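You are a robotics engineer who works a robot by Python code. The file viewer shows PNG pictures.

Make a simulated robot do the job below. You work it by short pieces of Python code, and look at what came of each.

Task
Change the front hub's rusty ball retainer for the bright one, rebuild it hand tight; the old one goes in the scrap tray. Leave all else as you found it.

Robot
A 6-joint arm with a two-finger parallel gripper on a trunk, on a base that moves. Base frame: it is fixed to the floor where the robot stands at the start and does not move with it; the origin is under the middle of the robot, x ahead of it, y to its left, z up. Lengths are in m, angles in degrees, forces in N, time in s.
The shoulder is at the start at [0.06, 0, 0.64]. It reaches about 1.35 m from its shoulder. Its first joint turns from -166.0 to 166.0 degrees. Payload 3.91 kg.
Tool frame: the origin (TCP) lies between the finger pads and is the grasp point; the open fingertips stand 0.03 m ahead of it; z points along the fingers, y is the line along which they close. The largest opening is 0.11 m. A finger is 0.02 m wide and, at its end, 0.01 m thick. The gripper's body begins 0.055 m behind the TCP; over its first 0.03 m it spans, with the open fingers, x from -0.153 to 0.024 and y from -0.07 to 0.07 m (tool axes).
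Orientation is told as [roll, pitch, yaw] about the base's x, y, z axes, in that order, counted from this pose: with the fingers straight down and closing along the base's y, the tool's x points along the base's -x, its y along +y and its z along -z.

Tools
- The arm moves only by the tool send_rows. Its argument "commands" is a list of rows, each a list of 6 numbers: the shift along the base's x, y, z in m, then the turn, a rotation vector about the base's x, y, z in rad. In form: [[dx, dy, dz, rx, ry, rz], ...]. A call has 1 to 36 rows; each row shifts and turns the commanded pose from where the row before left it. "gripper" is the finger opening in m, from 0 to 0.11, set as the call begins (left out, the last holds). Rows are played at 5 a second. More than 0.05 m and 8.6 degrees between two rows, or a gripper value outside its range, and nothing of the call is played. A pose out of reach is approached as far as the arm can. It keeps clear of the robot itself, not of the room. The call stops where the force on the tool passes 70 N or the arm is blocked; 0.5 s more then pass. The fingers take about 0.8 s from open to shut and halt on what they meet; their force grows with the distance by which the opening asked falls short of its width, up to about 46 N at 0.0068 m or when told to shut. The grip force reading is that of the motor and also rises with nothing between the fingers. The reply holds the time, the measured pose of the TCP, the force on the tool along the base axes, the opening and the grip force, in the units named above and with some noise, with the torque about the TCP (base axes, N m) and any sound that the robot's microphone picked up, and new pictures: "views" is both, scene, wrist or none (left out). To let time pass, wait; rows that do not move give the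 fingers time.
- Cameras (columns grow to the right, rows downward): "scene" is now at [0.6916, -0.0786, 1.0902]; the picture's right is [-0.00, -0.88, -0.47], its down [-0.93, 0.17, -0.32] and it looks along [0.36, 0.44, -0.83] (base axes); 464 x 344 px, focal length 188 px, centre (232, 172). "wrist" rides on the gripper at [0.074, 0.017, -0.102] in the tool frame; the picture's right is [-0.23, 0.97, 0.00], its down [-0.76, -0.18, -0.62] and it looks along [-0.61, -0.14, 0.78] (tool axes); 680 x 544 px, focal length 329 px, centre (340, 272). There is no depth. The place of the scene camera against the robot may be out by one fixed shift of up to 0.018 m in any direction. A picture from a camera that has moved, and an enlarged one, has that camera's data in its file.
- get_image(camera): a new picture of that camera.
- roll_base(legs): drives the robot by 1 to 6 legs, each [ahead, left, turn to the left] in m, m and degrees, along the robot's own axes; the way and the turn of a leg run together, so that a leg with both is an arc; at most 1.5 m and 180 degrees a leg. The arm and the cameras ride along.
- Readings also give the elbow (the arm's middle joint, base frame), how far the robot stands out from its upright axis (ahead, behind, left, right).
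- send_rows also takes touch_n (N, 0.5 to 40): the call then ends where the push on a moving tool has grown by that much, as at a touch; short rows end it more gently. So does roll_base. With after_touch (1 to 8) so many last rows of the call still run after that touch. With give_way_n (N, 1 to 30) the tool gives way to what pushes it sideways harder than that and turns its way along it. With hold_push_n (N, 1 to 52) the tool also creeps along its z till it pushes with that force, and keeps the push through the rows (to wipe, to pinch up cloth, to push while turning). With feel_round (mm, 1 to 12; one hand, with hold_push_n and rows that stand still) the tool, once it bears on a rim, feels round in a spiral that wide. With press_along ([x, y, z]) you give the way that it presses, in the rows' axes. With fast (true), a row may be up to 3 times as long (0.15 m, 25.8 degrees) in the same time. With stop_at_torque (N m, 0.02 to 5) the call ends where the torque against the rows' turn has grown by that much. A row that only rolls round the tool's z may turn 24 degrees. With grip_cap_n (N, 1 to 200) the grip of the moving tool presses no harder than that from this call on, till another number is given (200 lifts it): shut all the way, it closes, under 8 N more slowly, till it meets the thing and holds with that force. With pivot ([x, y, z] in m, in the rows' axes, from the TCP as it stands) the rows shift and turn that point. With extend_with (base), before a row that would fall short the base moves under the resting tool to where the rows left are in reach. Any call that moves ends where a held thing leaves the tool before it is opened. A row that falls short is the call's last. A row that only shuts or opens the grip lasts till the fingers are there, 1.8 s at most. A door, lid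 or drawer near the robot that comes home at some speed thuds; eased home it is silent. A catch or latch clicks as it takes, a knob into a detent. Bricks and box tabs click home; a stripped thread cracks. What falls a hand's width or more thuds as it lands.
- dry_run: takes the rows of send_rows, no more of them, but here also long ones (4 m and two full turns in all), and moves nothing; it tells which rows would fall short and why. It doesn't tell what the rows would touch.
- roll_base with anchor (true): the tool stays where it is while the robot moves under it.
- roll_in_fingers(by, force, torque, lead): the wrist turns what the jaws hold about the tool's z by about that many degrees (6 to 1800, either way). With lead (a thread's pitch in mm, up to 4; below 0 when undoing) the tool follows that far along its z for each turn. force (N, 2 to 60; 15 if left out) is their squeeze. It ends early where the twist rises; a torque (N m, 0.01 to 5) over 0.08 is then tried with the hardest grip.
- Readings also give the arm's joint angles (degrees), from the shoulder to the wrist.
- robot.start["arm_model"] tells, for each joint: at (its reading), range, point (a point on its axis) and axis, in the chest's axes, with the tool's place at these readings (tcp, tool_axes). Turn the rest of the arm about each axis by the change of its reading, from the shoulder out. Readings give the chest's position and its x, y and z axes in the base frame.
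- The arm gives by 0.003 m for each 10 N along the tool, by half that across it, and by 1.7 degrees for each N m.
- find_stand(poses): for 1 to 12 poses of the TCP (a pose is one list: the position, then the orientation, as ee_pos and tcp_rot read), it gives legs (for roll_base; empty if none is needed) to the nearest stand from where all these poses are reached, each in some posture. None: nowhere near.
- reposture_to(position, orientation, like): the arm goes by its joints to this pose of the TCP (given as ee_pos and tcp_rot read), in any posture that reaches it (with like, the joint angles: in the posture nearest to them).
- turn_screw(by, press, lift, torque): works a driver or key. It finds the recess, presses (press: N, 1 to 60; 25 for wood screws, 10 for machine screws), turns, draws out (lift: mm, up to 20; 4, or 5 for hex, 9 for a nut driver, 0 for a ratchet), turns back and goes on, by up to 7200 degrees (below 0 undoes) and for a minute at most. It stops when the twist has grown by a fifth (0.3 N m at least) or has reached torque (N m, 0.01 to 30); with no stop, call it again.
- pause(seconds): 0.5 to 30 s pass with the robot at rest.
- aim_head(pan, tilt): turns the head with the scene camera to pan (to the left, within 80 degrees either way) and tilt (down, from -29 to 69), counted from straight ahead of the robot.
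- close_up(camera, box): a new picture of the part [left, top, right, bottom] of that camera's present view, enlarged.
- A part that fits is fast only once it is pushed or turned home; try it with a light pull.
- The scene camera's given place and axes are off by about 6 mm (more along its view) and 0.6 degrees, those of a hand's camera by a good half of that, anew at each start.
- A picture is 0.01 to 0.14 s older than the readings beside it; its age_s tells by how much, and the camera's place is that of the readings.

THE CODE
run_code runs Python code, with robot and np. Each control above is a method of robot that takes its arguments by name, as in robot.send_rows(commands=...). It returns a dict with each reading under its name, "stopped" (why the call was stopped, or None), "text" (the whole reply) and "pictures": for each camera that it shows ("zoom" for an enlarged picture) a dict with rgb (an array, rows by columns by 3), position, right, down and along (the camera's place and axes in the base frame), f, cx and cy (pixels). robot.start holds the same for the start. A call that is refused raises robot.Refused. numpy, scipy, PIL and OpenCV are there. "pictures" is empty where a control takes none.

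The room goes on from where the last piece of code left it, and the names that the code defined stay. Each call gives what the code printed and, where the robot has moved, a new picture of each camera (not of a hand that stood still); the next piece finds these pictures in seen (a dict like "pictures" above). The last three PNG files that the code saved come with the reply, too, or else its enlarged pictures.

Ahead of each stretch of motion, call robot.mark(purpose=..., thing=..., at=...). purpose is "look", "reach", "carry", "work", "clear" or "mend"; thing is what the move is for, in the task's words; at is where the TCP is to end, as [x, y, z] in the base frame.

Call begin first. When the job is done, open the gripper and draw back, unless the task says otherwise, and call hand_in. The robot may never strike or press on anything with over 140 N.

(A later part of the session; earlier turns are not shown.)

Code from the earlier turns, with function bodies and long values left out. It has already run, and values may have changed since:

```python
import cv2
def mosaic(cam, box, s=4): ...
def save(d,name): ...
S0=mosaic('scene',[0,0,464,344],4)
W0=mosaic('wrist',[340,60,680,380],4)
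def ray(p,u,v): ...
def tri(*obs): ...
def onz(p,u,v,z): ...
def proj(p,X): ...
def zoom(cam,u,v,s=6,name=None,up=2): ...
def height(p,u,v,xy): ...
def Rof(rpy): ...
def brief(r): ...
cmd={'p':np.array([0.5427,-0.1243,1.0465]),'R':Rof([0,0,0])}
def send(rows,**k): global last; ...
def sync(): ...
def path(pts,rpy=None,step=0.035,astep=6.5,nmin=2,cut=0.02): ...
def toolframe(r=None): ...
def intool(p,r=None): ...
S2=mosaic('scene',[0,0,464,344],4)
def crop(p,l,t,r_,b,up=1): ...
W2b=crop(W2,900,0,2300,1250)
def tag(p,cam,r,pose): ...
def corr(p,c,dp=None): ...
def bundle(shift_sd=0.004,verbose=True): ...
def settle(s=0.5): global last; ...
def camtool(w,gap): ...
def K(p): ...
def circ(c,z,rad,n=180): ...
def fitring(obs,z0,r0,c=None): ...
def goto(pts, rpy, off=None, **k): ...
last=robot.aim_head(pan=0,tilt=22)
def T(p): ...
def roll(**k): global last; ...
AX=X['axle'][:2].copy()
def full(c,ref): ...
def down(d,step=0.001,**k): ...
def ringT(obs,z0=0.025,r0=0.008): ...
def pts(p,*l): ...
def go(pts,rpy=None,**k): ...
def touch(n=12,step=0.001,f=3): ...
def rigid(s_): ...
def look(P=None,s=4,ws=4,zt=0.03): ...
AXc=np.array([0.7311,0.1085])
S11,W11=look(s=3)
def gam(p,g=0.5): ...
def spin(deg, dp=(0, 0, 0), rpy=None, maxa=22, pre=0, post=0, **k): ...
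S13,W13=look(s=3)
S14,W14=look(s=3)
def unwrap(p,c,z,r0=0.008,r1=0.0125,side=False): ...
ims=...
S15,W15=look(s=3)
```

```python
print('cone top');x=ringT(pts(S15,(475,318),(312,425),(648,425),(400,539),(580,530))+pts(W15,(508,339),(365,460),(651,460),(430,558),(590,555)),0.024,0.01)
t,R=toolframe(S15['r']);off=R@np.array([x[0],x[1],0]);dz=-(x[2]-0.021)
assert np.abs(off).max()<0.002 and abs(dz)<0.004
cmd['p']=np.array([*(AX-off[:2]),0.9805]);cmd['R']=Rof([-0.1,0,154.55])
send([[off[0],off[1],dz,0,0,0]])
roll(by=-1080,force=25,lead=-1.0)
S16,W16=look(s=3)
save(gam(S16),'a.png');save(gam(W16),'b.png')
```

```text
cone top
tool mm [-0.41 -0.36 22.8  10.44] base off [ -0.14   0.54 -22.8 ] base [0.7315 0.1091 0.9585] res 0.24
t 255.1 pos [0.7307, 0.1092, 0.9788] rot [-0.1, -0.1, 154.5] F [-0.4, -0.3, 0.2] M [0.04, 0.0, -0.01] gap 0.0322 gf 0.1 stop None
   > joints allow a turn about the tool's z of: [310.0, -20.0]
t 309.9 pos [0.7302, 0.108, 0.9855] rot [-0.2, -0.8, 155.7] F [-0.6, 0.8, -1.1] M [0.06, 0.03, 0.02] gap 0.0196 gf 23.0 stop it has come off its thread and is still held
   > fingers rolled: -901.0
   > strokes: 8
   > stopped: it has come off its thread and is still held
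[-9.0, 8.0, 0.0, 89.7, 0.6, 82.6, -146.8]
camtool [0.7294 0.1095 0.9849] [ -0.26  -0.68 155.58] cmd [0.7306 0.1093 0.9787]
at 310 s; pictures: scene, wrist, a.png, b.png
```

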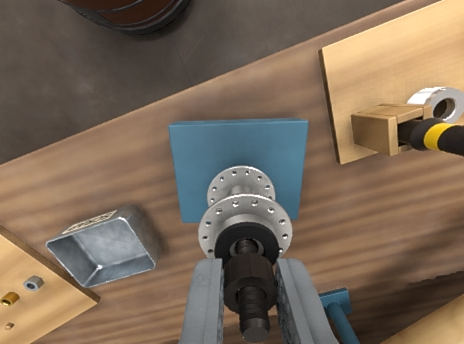

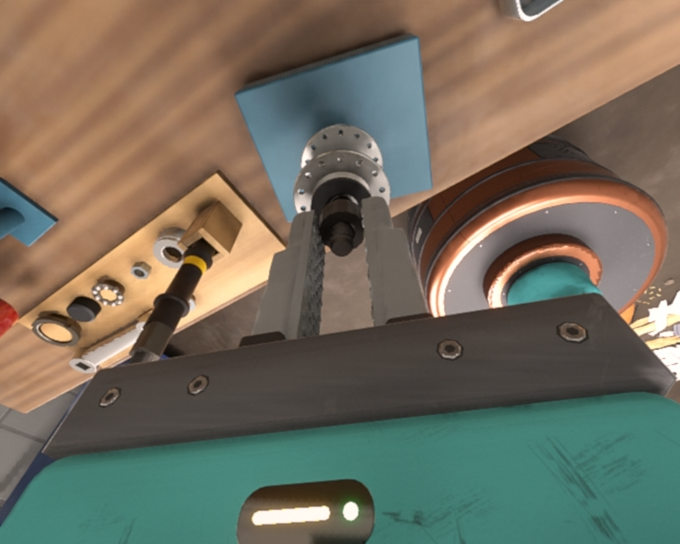

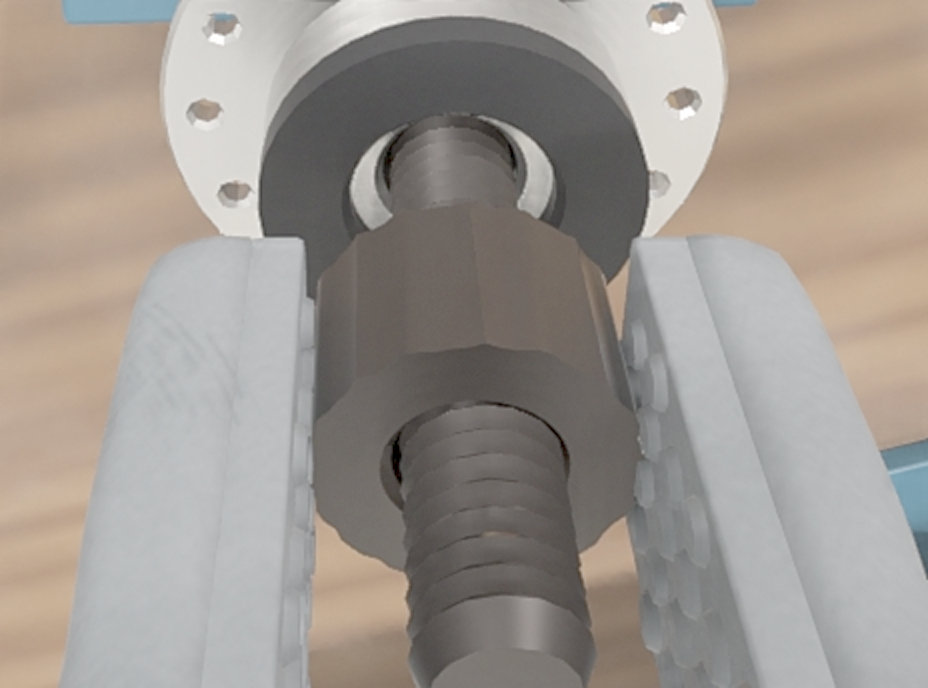

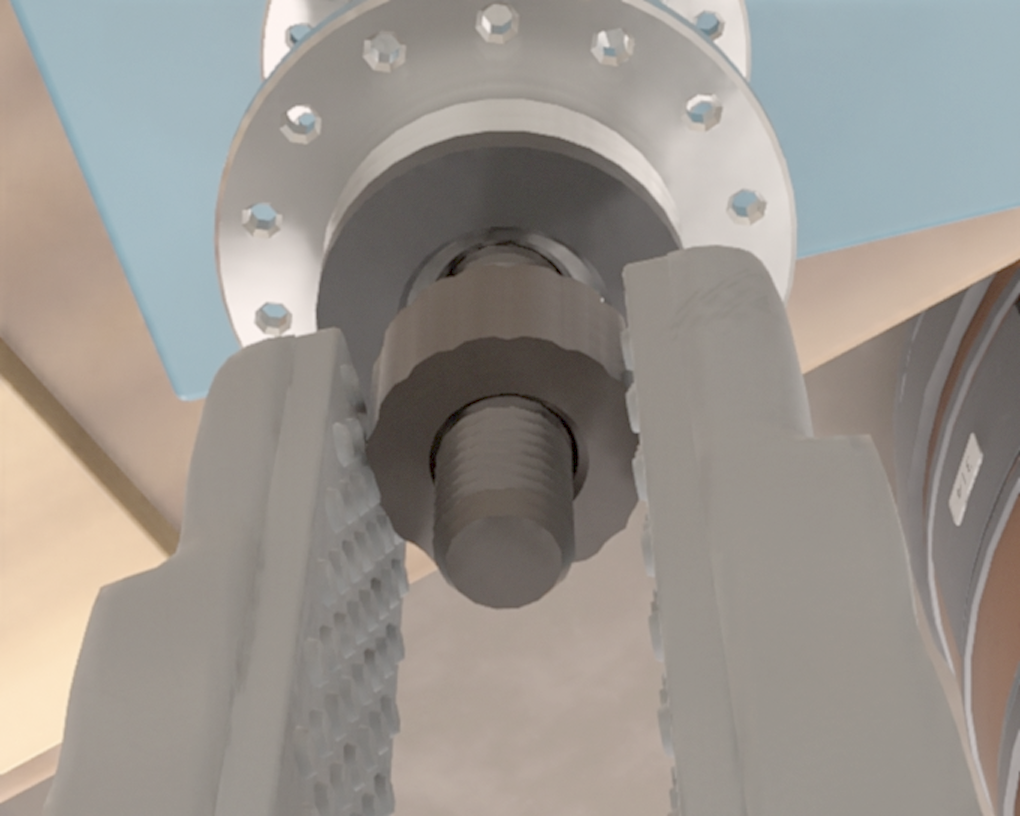

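```python
print('cone top');x=ringT(pts(S16,(480,344),(311,455),(644,455),(400,570),(580,556))+pts(W16,(508,338),(366,440),(430,556),(590,556)),0.024,0.01)
cmd['p']=np.array([0.7304,0.1089,0.9853]);cmd['R']=Rof([-0.23,-0.72,155.65])
CN=np.array([0.725,-0.30]);xy=cmd['p'][:2].copy()
robot.mark(purpose='carry',thing='front hub cone',at=[*CN,0.862])
send([[0,0,0.004,0,0,0]]*7,touch_n=12,grip_cap_n=30)
assert last['stopped'] is None
go([[*xy,1.04],[0.73,-0.05,1.03],[*CN,0.94],[*CN,0.869]],[0,0,130],step=0.03,cut=0.025)
touch(11)
S17,W17=look(s=3)
```

```text
cone top
tool mm [ 0.36 -0.1  21.53 10.36] base off [  0.18   0.14 -21.54] base [0.7296 0.1097 0.9633] res 0.29
t 311.8 pos [0.7301, 0.1076, 1.0138] rot [-0.2, -0.8, 155.6] F [0.0, 0.1, -0.6] M [-0.01, -0.01, 0.04] gap 0.0195 gf 27.6 stop None
   > joints allow a turn about the tool's z of: [320.0, -20.0]
t 318.0 pos [0.7244, -0.3008, 0.87] rot [0.1, -0.2, 130.3] F [-0.7, 1.0, -0.3] M [-0.03, -0.02, -0.02] gap 0.0195 gf 27.6 stop None
   > joints allow a turn about the tool's z of: [320.0, -10.0]
t 320.1 pos [0.7246, -0.3005, 0.8646] rot [0.1, -0.2, 130.3] F [0.2, 0.0, -0.8] M [-0.02, -0.01, 0.01] gap 0.0195 gf 27.2 stop stopped in row 8: the force on the tool changed by as much as was asked; the commanded pose now lies on the row's line, as far along as the tool got
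   > joints allow a turn about the tool's z of: [320.0, -10.0]
   > stopped in row 8: the force on the tool changed by as much as was asked; the commanded pose now lies on the row's line, as far along as the tool got
camtool [ 0.7254 -0.3001  0.8656] [-3.0000e-02 -7.0000e-02  1.3028e+02] cmd [ 0.725  -0.3     0.8644]
at 320 s; pictures: scene, wrist, a.png, b.png
```

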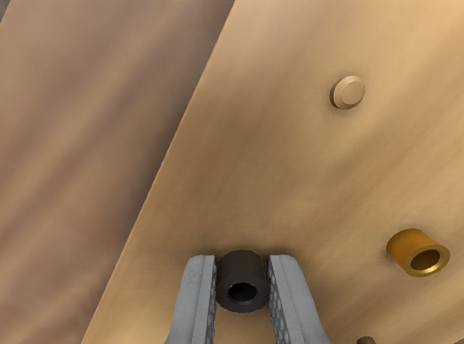

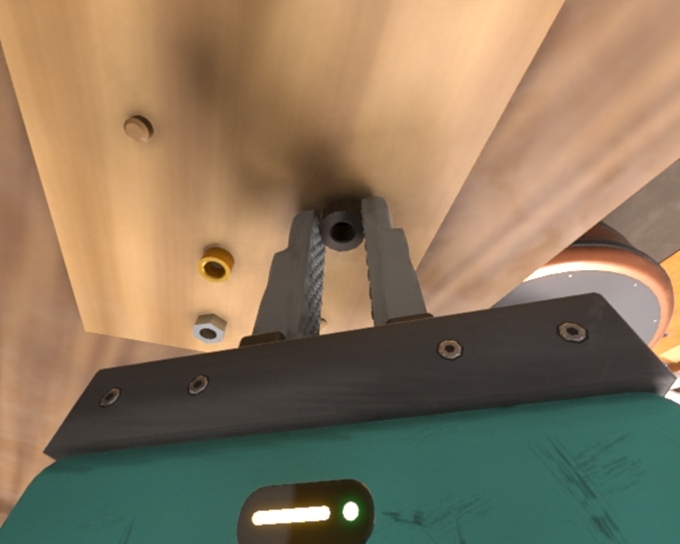

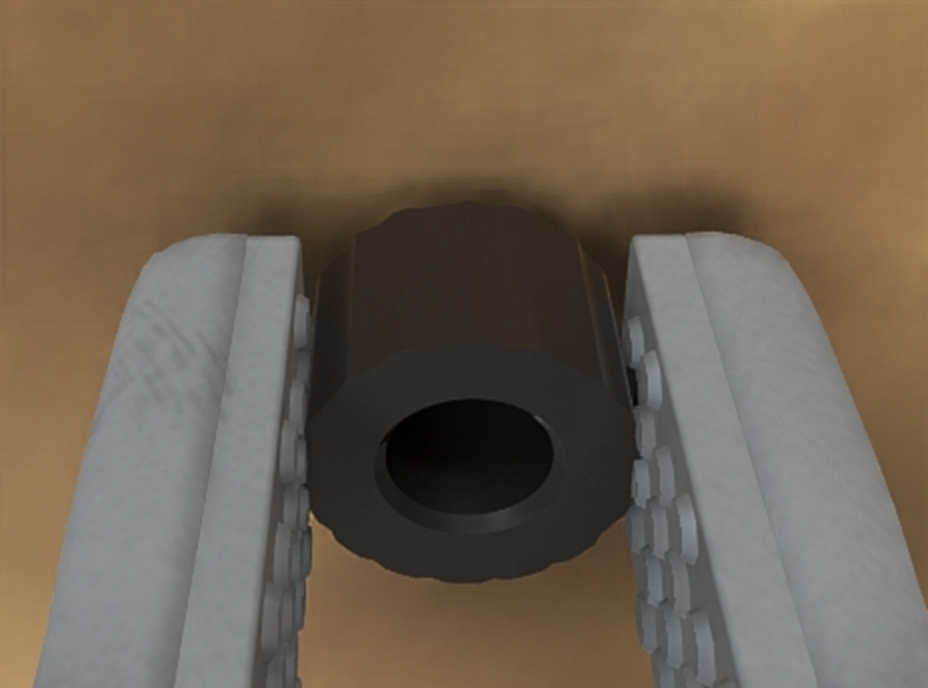

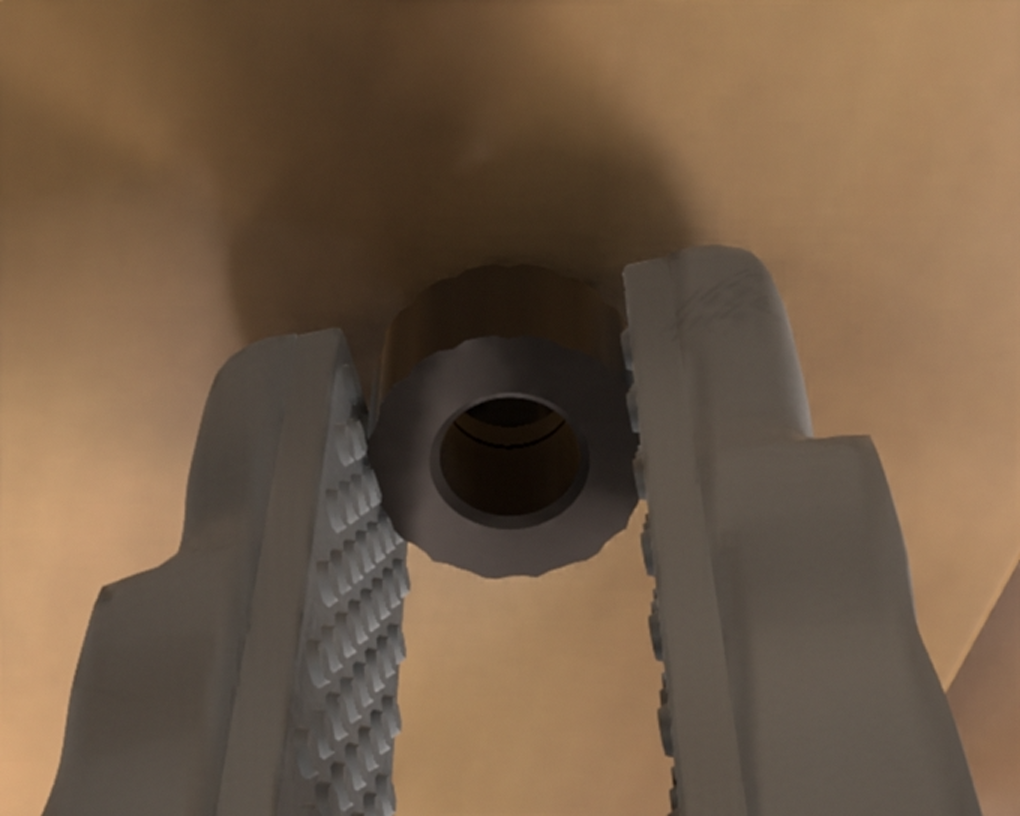

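```python
print('cap bottom');x=ringT(pts(S11,(466,145),(310,200),(620,200))+pts(W11,(510,172),(380,225),(640,225)),0.037,0.015)
print('cup bottom');x=ringT(pts(S11,(466,84),(330,130),(605,130))+pts(W11,(510,139),(390,180),(630,183)),0.045,0.015)
CNPOSE=cmd['p'].copy()
robot.mark(purpose='clear',thing='front hub cone',at=[*CN,0.89])
send([[0]*6],gripper=0.042)
robot.mark(purpose='reach',thing='front hub dust cap',at=[*AX,0.971])
go([[*CN,0.94],[0.73,-0.05,1.03],[*AXc,1.04],[*AXc,0.974]],[0,0,150],step=0.03,cut=0.022)
S18,W18=look(s=3)
save(gam(S18,.7),'a.png');save(gam(W18,.7),'b.png')
```

```text
cap bottom
tool mm [ 0.3   0.11 38.32 14.89] base off [ -0.3    0.29 -38.32] base [0.7308 0.1092 0.9397] res 0.25
cup bottom
tool mm [ 0.33  0.09 44.29 15.09] base off [ -0.35   0.29 -44.29] base [0.7308 0.1092 0.9337] res 0.18
t 320.7 pos [0.7248, -0.3005, 0.8642] rot [0.1, -0.3, 129.8] F [0.2, -0.2, 0.6] M [0.0, 0.02, -0.02] gap 0.0418 gf 0.1 stop None
   > mean force: [0.36, 0.23, -0.19]
   > joints allow a turn about the tool's z of: [320.0, -10.0]
t 327.6 pos [0.7308, 0.1069, 0.9747] rot [-0.3, 0.0, 149.8] F [0.3, -0.7, -1.1] M [-0.03, 0.02, -0.03] gap 0.0418 gf 0.0 stop None
   > joints allow a turn about the tool's z of: [310.0, -30.0]
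camtool [0.7308 0.1073 0.9773] [-4.0000e-01  7.0000e-02  1.4975e+02] cmd [0.7311 0.1085 0.974 ]
at 328 s; pictures: scene, wrist, a.png, b.png
```

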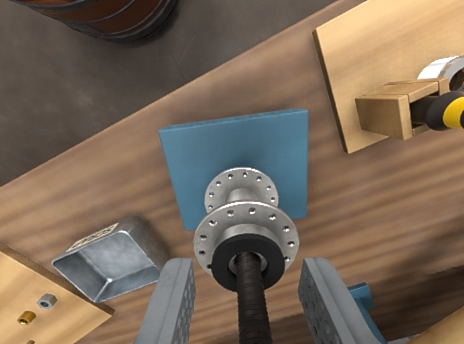

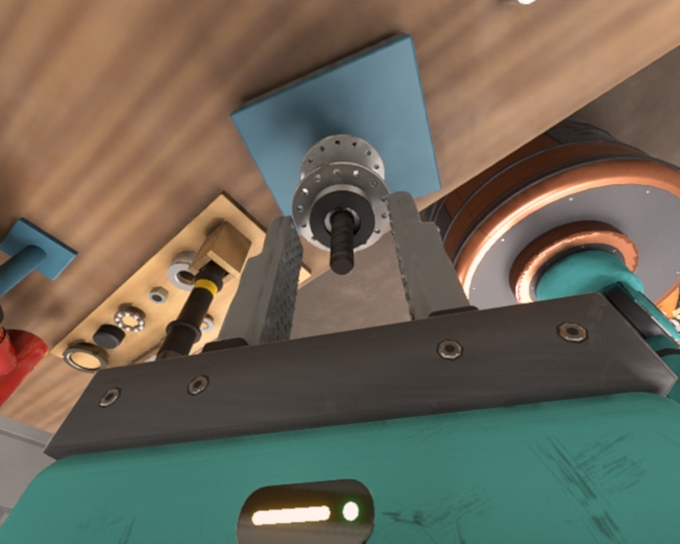

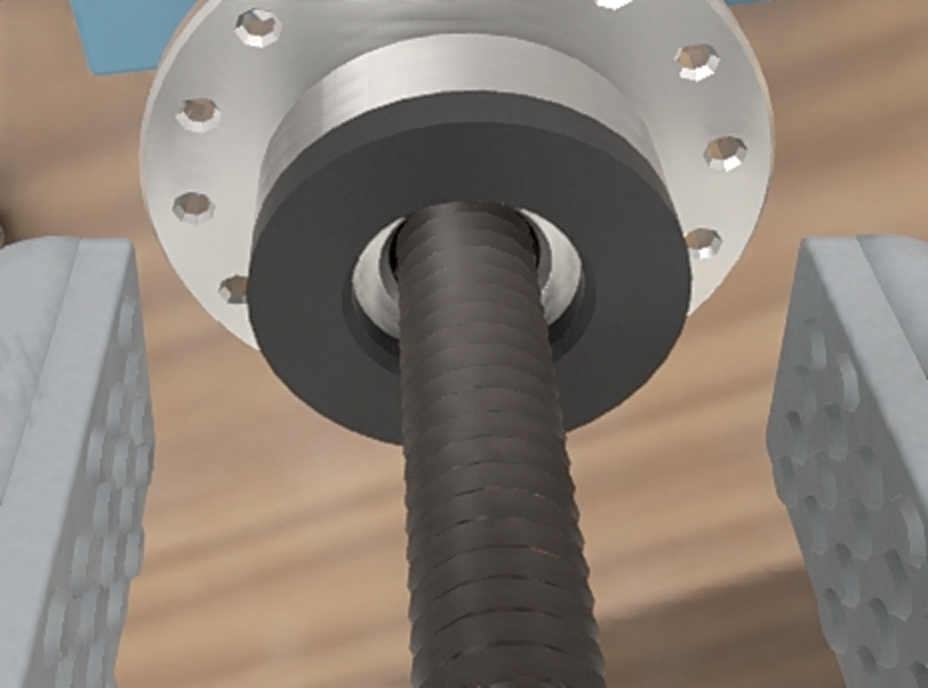

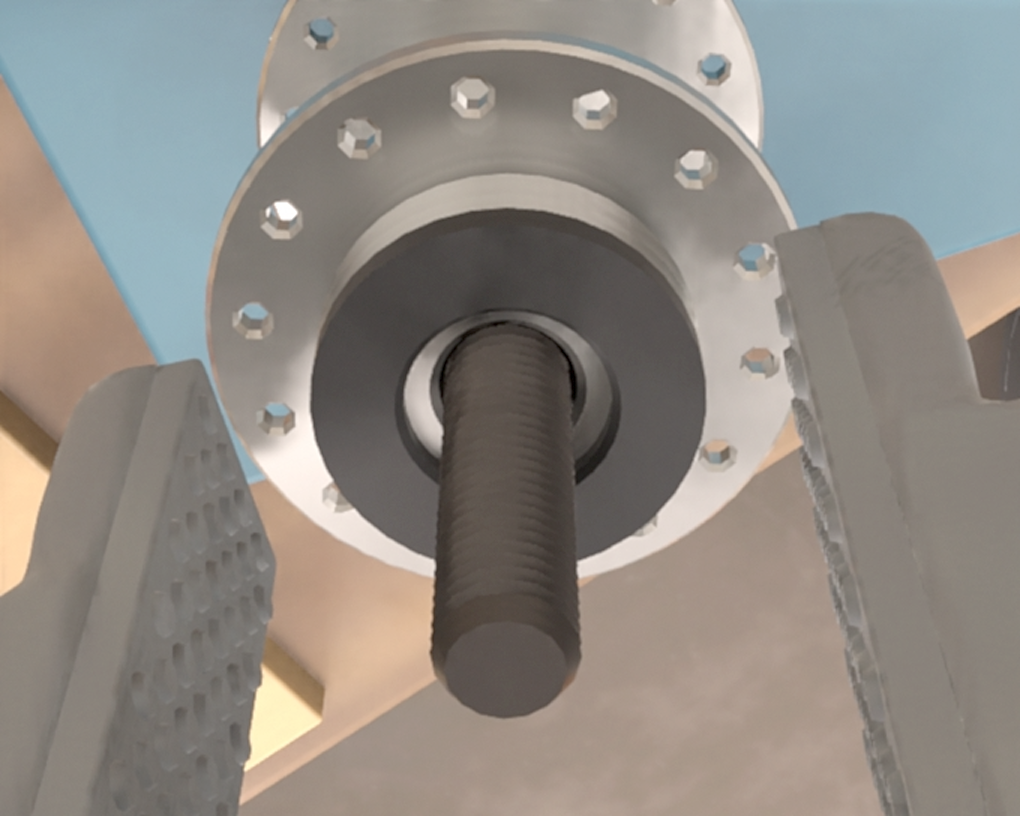

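```python
print('cap top');x=ringT(pts(S18,(467,122),(247,290),(692,280),(400,445),(570,431),(300,395),(640,385))+pts(W18,(510,223),(310,395),(706,395),(432,556),(582,557)),0.034,0.015)
def hT(p,u,v,xy):
    o,d=ray(T(p),u,v);t=((np.array(xy)-o[:2])@d[:2])/(d[:2]@d[:2]);return ((o+t*d)*1000).round(2)
xy=[x[0]-x[3],x[1]]
print(hT(S18,467,122,xy),hT(S18,464,90,xy),hT(S18,460,33,xy))
print('bore');ringT(pts(S18,(342,290),(597,285),(400,371),(550,360),(467,194))+pts(W18,(395,400),(621,400),(436,482),(577,484),(508,301)),0.034,0.008)
print('finger',tri((T(S18),154,440),(T(W18),776,236)),tri((T(S18),766,437),(T(W18),199,359)),tri((T(S18),804,237),(T(W18),275,568)))
```

```text
cap top
tool mm [-1.34 -0.5  32.53 15.39] base off [ -0.76   1.28 -32.52] base [0.73   0.1086 0.9448] res 0.13
[-16.67   0.05  32.51] [-16.67   0.    35.58] [-16.7   -0.18  41.67]
bore
tool mm [-1.47 -0.52 32.83  8.94] base off [ -0.86   1.37 -32.83] base [0.7299 0.1087 0.9445] res 0.17
finger (array([0.0094, 0.0218, 0.0301]), [0.0, 0.0]) (array([ 0.0094, -0.0218,  0.0301]), [0.0001, 0.0001]) (array([-0.0098, -0.0217,  0.0296]), [0.0001, 0.0001])
at 328 s; pictures: none, as the robot has not moved
```

```python
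go([cmd['p']+[-0.00076,0.0011,-0.005]],[0.3,0,150],gripper=0.037,step=0.004)
S19,W19=look(s=3)
save(gam(S19,.7),'a.png');save(gam(W19,.7),'b.png')
```

```text
t 328.3 pos [0.7303, 0.1085, 0.9704] rot [0.3, 0.0, 149.8] F [1.0, -0.1, 0.2] M [-0.01, -0.01, 0.03] gap 0.0369 gf 0.0 stop None
   > joints allow a turn about the tool's z of: [310.0, -30.0]
camtool [0.7302 0.1098 0.9711] [1.6000e-01 5.0000e-02 1.4977e+02] cmd [0.7303 0.1096 0.969 ]
at 328 s; pictures: scene, wrist, a.png, b.png
```

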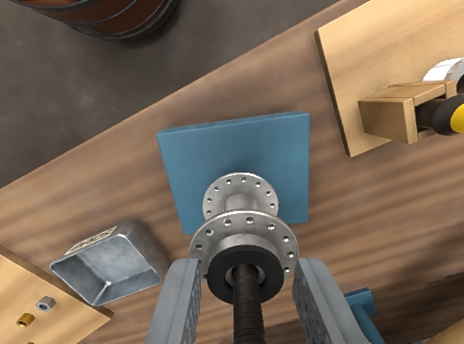

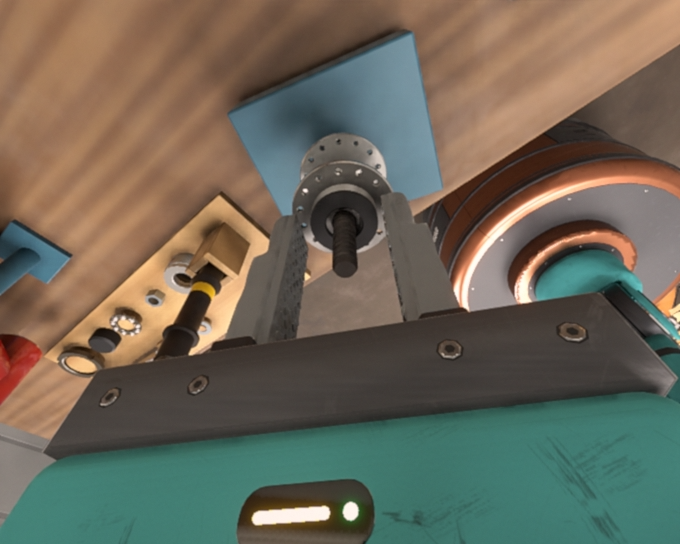

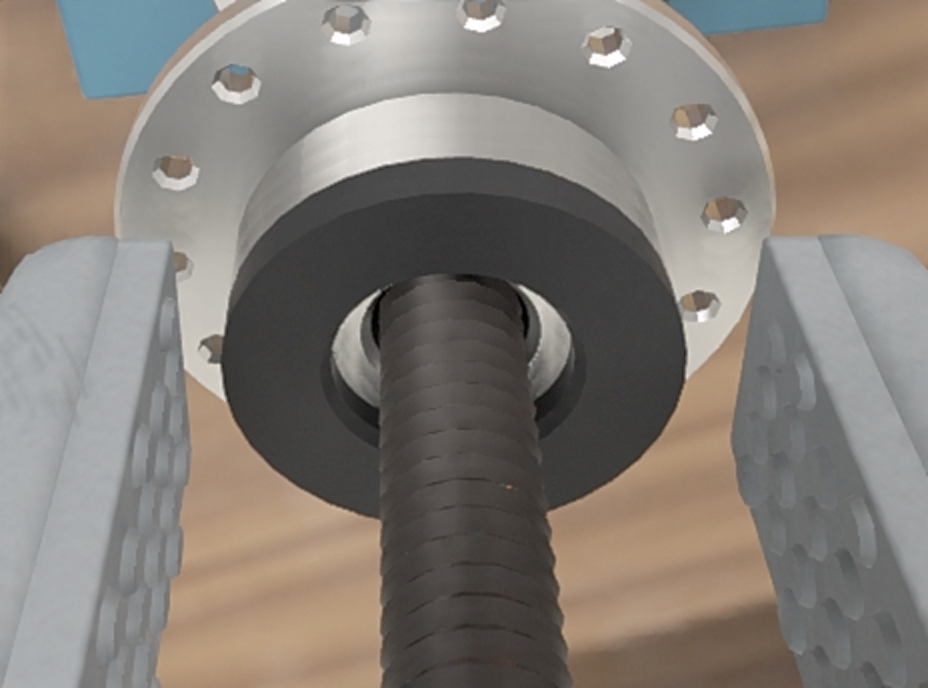

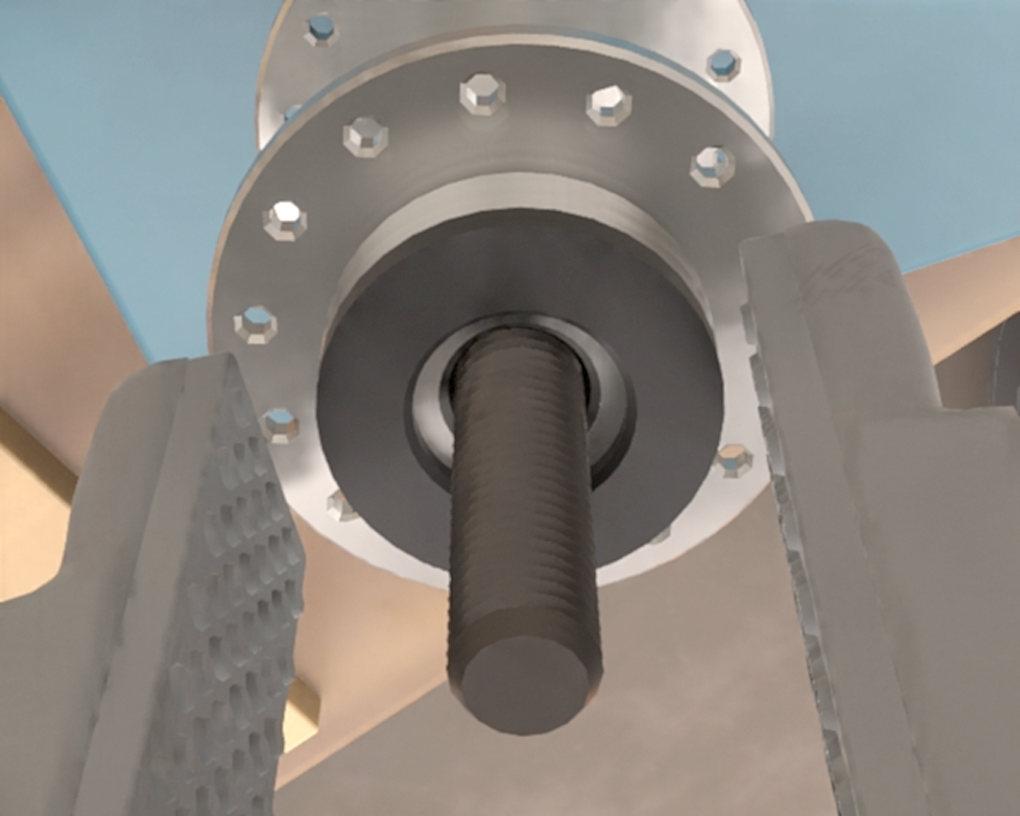

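```python
print('cap top');x=ringT(pts(S19,(455,193),(222,365),(686,360),(376,518),(552,510),(280,475),(630,463))+pts(W19,(522,223),(317,400),(724,400),(446,567),(599,568)),0.028,0.015)
def centre(x,ref,zt=None):
    t,R=toolframe(ref['r']);o=R@np.array([x[0],x[1],0]);o[2]=0 if zt is None else zt-x[2]
    assert np.abs(o[:2]).max()<0.006,o
    return o
o=centre(x,S19,0.0274);print(o)
assert abs(o[2])<0.002
send([list(o)+[0,0,0]]+[[0]*6]*4,gripper=0.0,grip_cap_n=20)
CAPGRIP=cmd['p'].copy()
robot.mark(purpose='carry',thing='front hub dust cap',at=[0.7046,-0.2286,0.862])
send([[0,0,0.0015,0,0,0]]*5,touch_n=10)
S20,W20=look(s=3)
save(gam(S20,.7),'a.png');save(gam(W20,.7),'b.png')
```

```text
cap top
tool mm [ 0.37  0.89 28.17 15.4 ] base off [ -0.15  -1.03 -28.16] base [0.7301 0.1088 0.9429] res 0.19
[-0.00012772 -0.00095026 -0.00076624]
t 329.3 pos [0.731, 0.1081, 0.9693] rot [0.3, 0.0, 149.8] F [-0.3, 0.0, 1.0] M [-0.02, 0.02, -0.02] gap 0.03 gf 17.8 stop None
   > mean force: [-0.17, 0.06, 1.21]
   > joints allow a turn about the tool's z of: [310.0, -30.0]
t 330.8 pos [0.7309, 0.1081, 0.9766] rot [0.3, -0.1, 149.8] F [-0.1, 0.1, -1.0] M [-0.04, -0.03, 0.04] gap 0.03 gf 18.0 stop None
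   > joints allow a turn about the tool's z of: [310.0, -30.0]
camtool [0.7302 0.1083 0.9767] [3.3000e-01 8.0000e-02 1.4982e+02] cmd [0.7302 0.1086 0.9757]
at 331 s; pictures: scene, wrist, a.png, b.png
```

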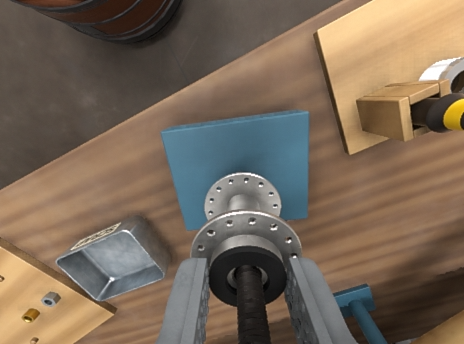

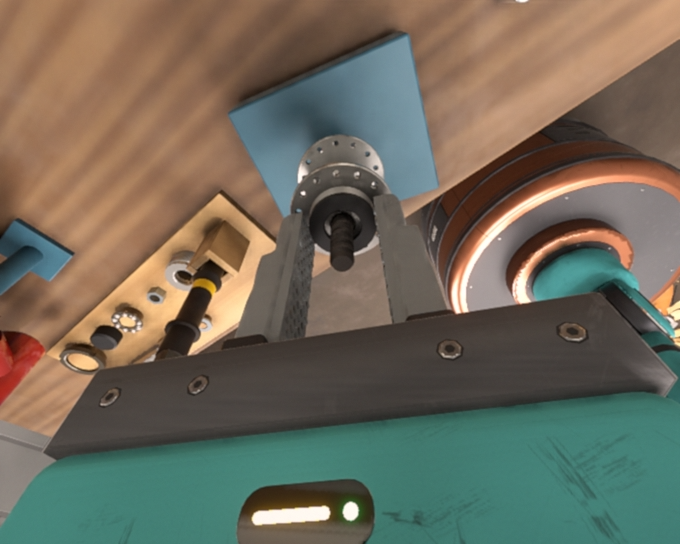

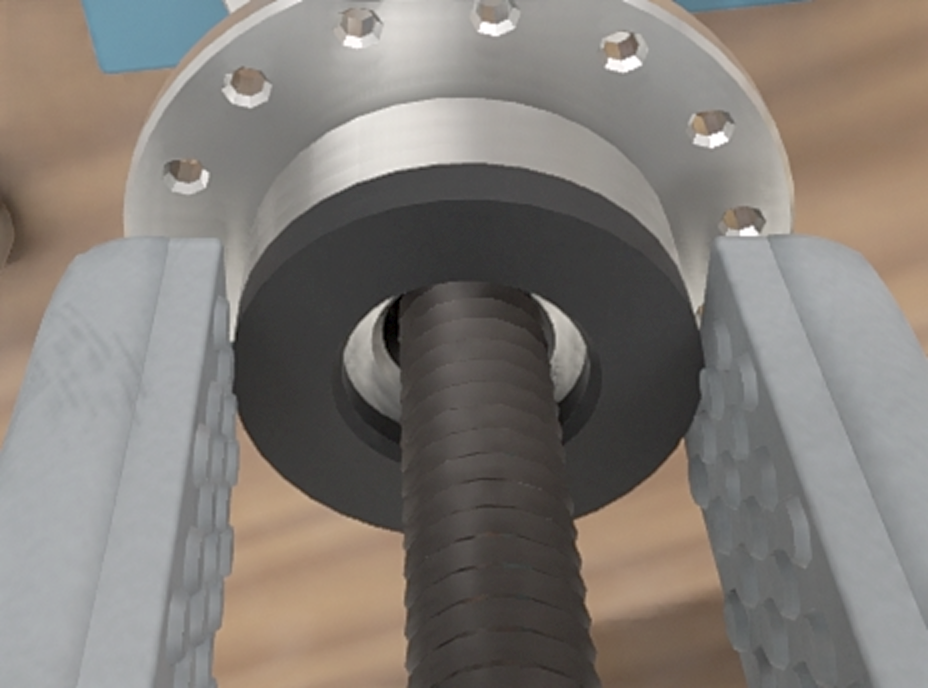

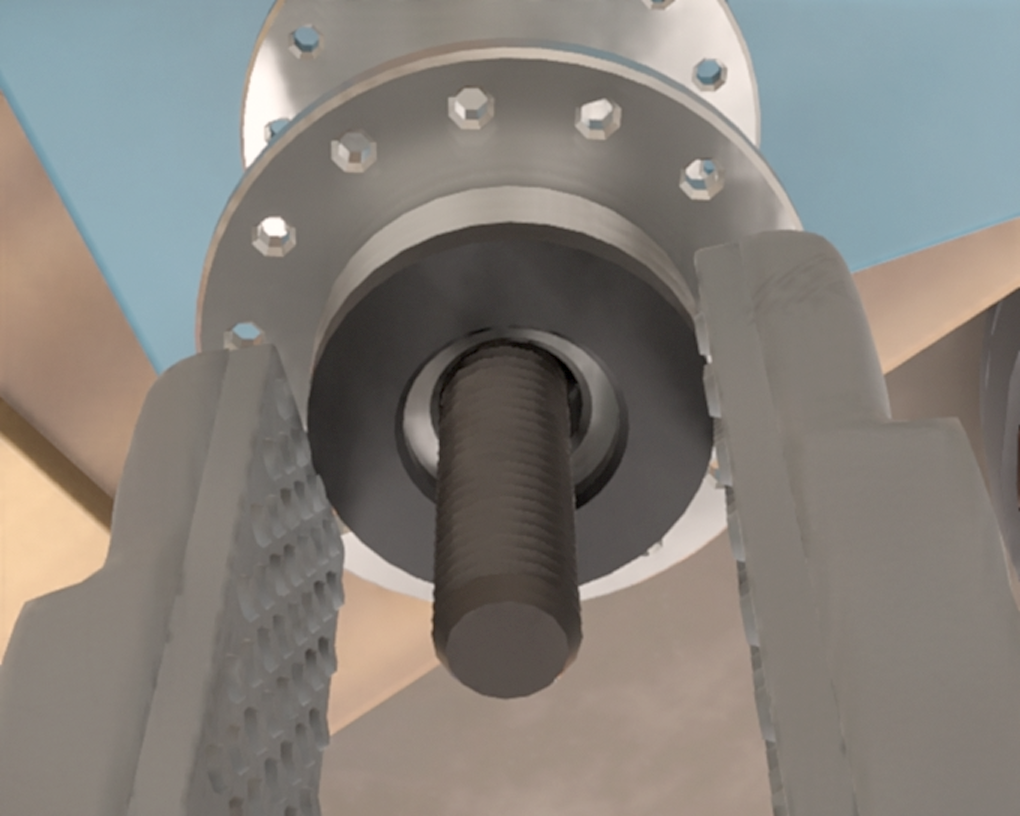

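```python
print('cap top');x=ringT(pts(S20,(470,199),(235,370),(703,365),(400,531),(576,518),(290,482),(650,473))+pts(W20,(512,239),(308,420),(715,420),(432,583),(582,584)),0.028,0.015)
print('cup bottom');ringT(pts(S20,(462,97),(310,145),(620,153))+pts(W20,(512,186),(380,228),(640,232)),0.036,0.015)
print('inner ring 19');ringT(pts(S19,(362,325),(541,330),(379,373),(529,368))+pts(W19,(441,388),(599,388),(520,324),(453,430),(590,424)),0.032,0.006)
A,B=look(s=6,ws=6)
save(gam(A,.6),'a.png');save(gam(B,.6),'b.png')
save(np.hstack([crop(S0,700,790,850,940,5)['rgb'],crop(W0,960,700,1110,850,5)['rgb']]),'c.png')
```

```text
cap top
tool mm [-0.17 -0.06 27.09 15.38] base off [-1.600e-01 -1.000e-02 -2.709e+01] base [0.73   0.1083 0.9496] res 0.14
cup bottom
tool mm [-0.04 -0.07 36.73 15.13] base off [ -0.06  -0.13 -36.73] base [0.7301 0.1082 0.94  ] res 0.14
inner ring 19
tool mm [ 0.41  0.82 30.88  6.11] base off [ -0.08  -1.   -30.88] base [0.7301 0.1088 0.9402] res 0.14
camtool [0.7302 0.1083 0.9767] [3.3000e-01 8.0000e-02 1.4982e+02] cmd [0.7302 0.1086 0.9757]
at 331 s; pictures: a.png, b.png, c.png
```

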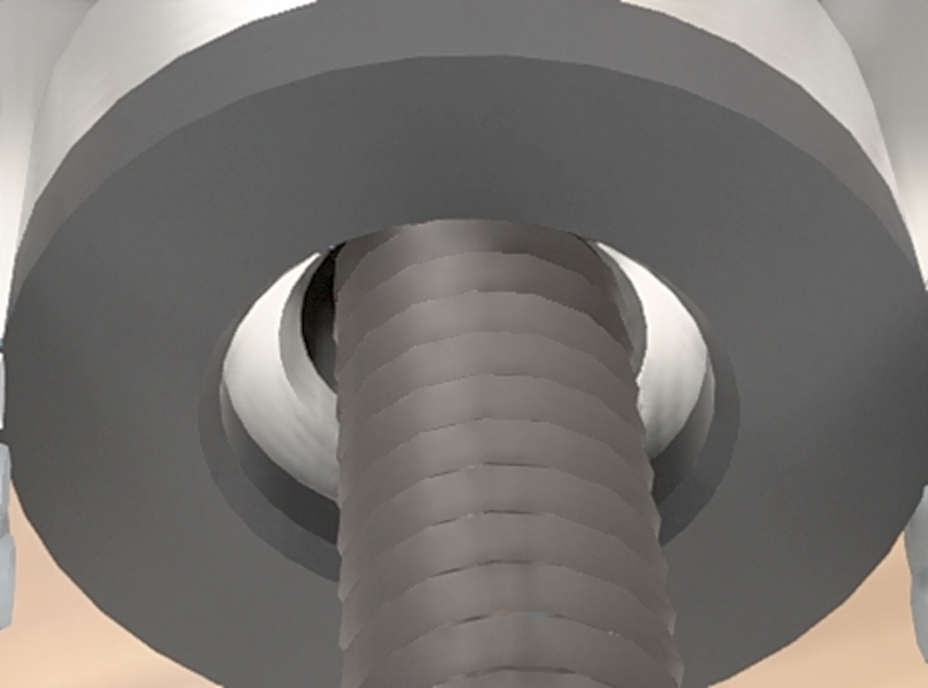

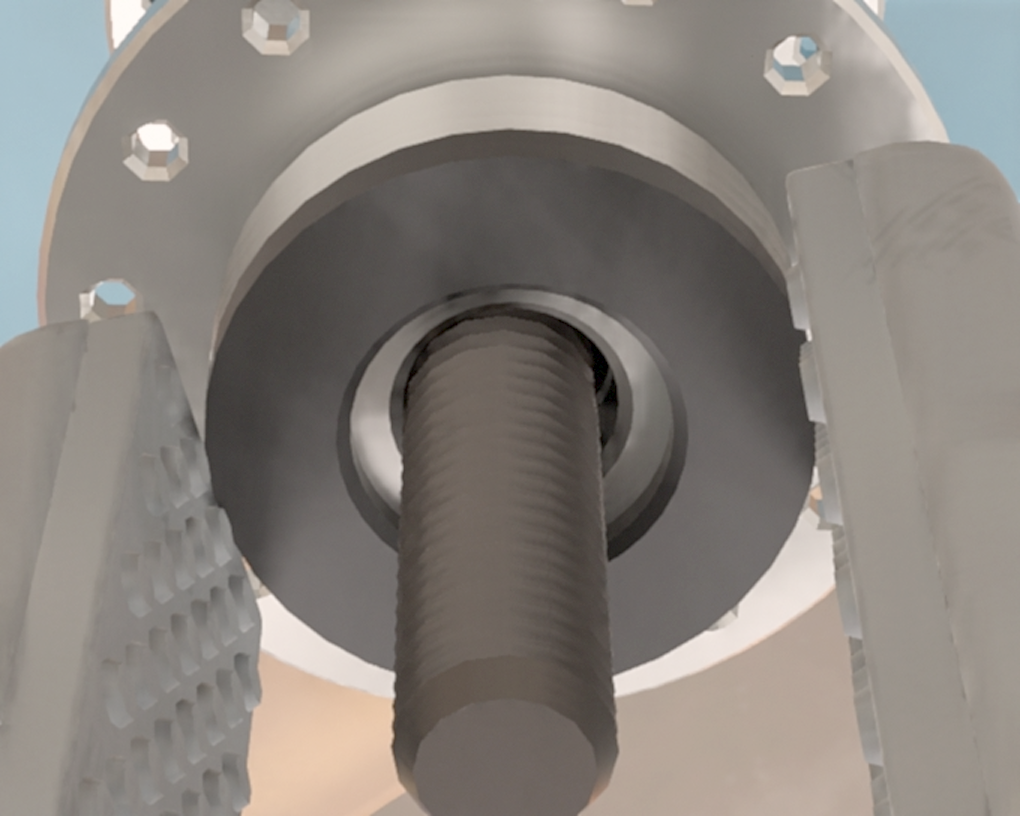

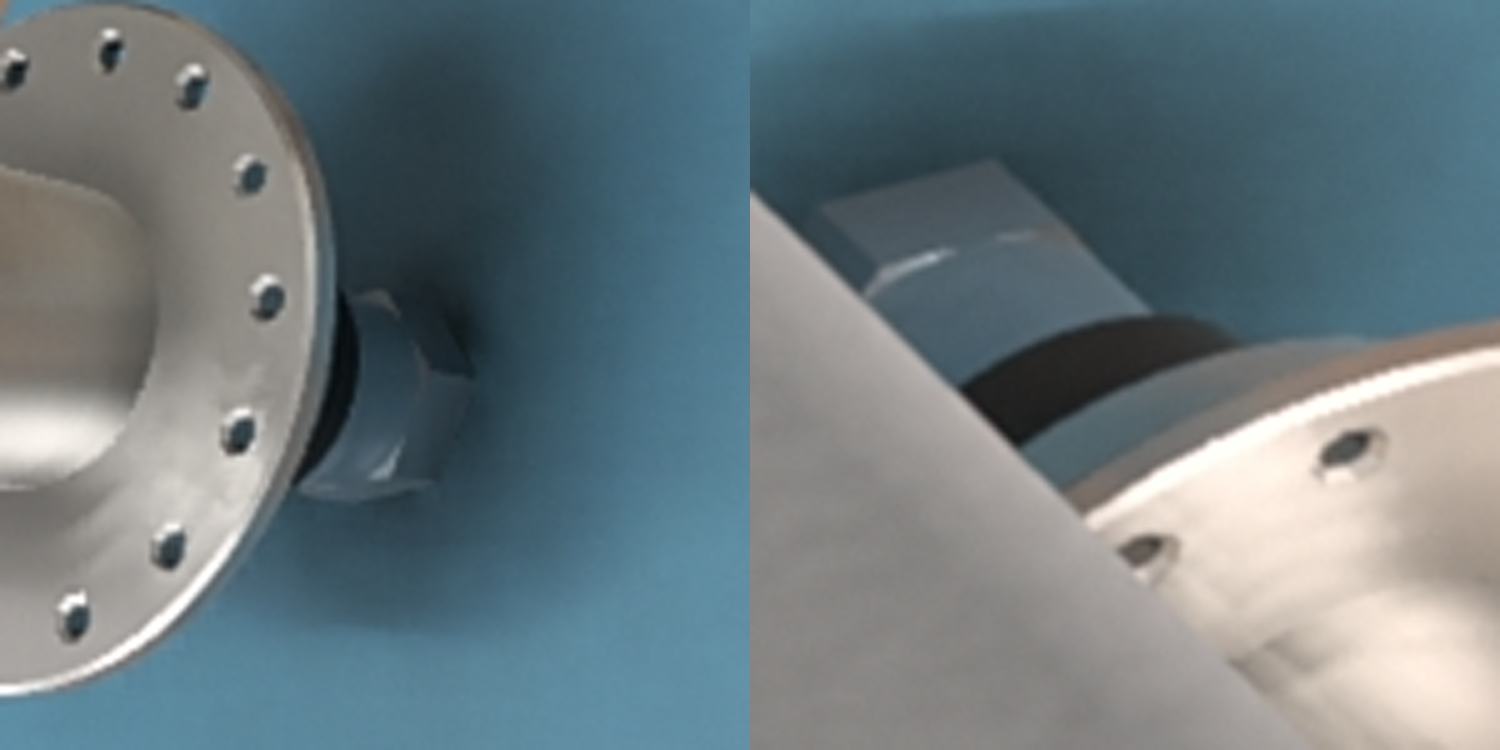

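```python
robot.mark(purpose='carry',thing='front hub shell',at=[0.7046,-0.2286,0.925])
send([[0,0,0.003,0,0,0]]*4+[[0]*6]*2,gripper=0.0,grip_cap_n=35,touch_n=10)
S21,W21=look(s=3)
def shift(p,q,box):
    l,t,r_,b=box
    a=cv2.cvtColor(p['rgb'],cv2.COLOR_RGB2GRAY)[t:b,l:r_];c=cv2.cvtColor(q['rgb'],cv2.COLOR_RGB2GRAY)
    m=cv2.matchTemplate(c,a,cv2.TM_CCOEFF_NORMED);_,v,_,loc=cv2.minMaxLoc(m)
    return round(v,2),loc[0]-l-(q['cx']-p['cx']),loc[1]-t-(q['cy']-p['cy'])
print(shift(S20,S21,(220,50,700,230)),shift(W20,W21,(300,80,680,260)))
```

```text
t 332.2 pos [0.7299, 0.1083, 0.9874] rot [0.3, -0.1, 149.8] F [0.8, 0.4, -1.2] M [0.0, -0.03, -0.02] gap 0.03 gf 35.4 stop None
   > mean force: [0.18, 1.05, -1.36]
   > joints allow a turn about the tool's z of: [310.0, -30.0]
camtool [0.7303 0.1077 0.9872] [4.6000e-01 1.2000e-01 1.4979e+02] cmd [0.7302 0.1086 0.9877]
(1.0, -0.19999999999998863, 0.39999999999997726) (1.0, 0.0, 0.0)
at 332 s; pictures: scene, wrist, a.png, b.png
```

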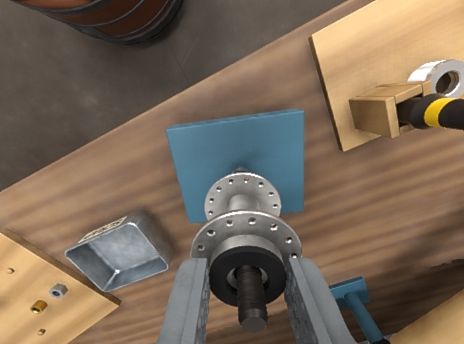

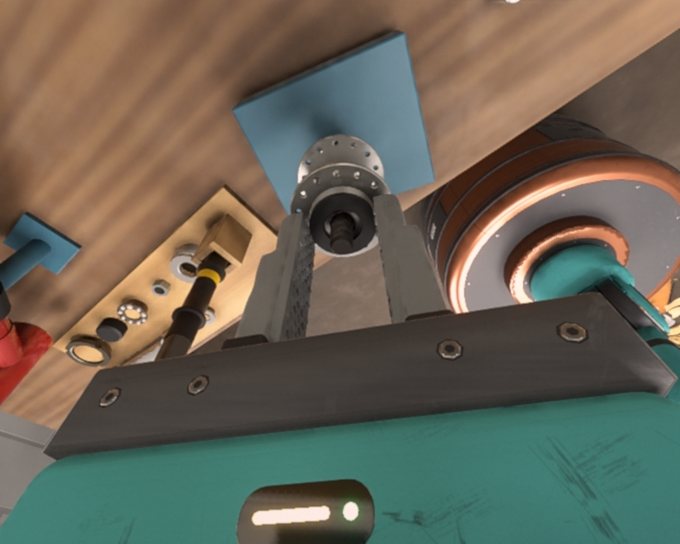

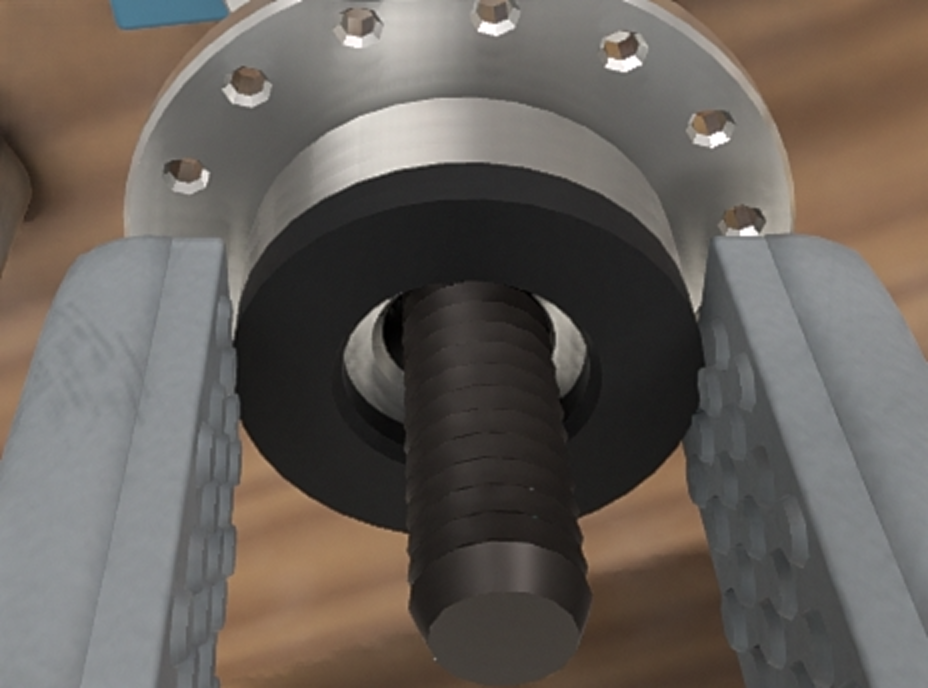

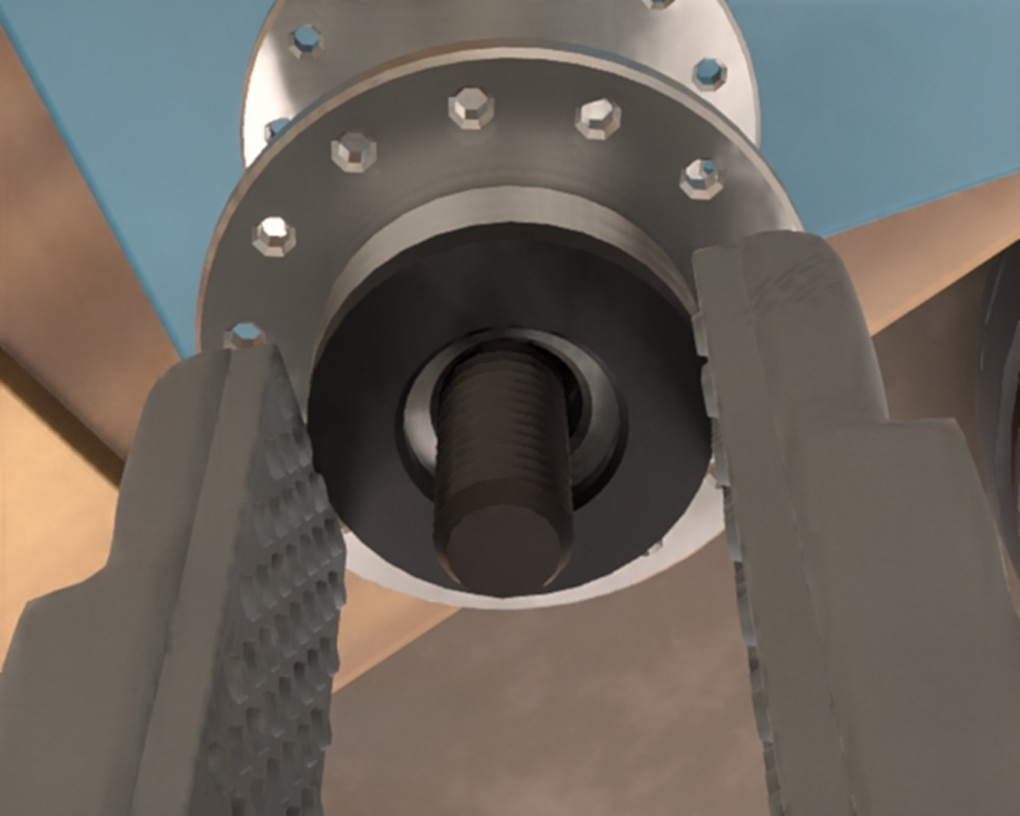

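```python
print('lower flange',fitring(pts(S2,(803,850),(1006,850),(905,768))+pts(W2b,(480,443),(346,560),(616,560)),0.89,0.025))
send([[0,0,0.005,0,0,0]]*20,touch_n=8)
t,R=toolframe()
S22,W22=look(P=[*AX,0.93],s=3)
print(shift(S20,S22,(220,50,700,230)))
save(gam(S22,.7),'a.png');save(gam(W22,.7),'b.png')
```

```text
lower flange (array([0.8906, 0.0249, 0.7305, 0.1089]), array([-0.1 ,  0.17, -0.04,  0.05, -0.18,  0.09]))
t 336.7 pos [0.7314, 0.1082, 1.0879] rot [0.4, -0.1, 149.8] F [-0.6, 0.9, -0.7] M [-0.02, 0.0, 0.01] gap 0.0299 gf 34.8 stop None
   > joints allow a turn about the tool's z of: [310.0, -30.0]
camtool [0.7304 0.111  1.0886] [ 3.3000e-01 -6.0000e-02  1.4979e+02] cmd [0.7302 0.1086 1.0877]
(0.43, -156.40000000000003, -665.0)
at 337 s; pictures: scene, wrist, a.png, b.png
```

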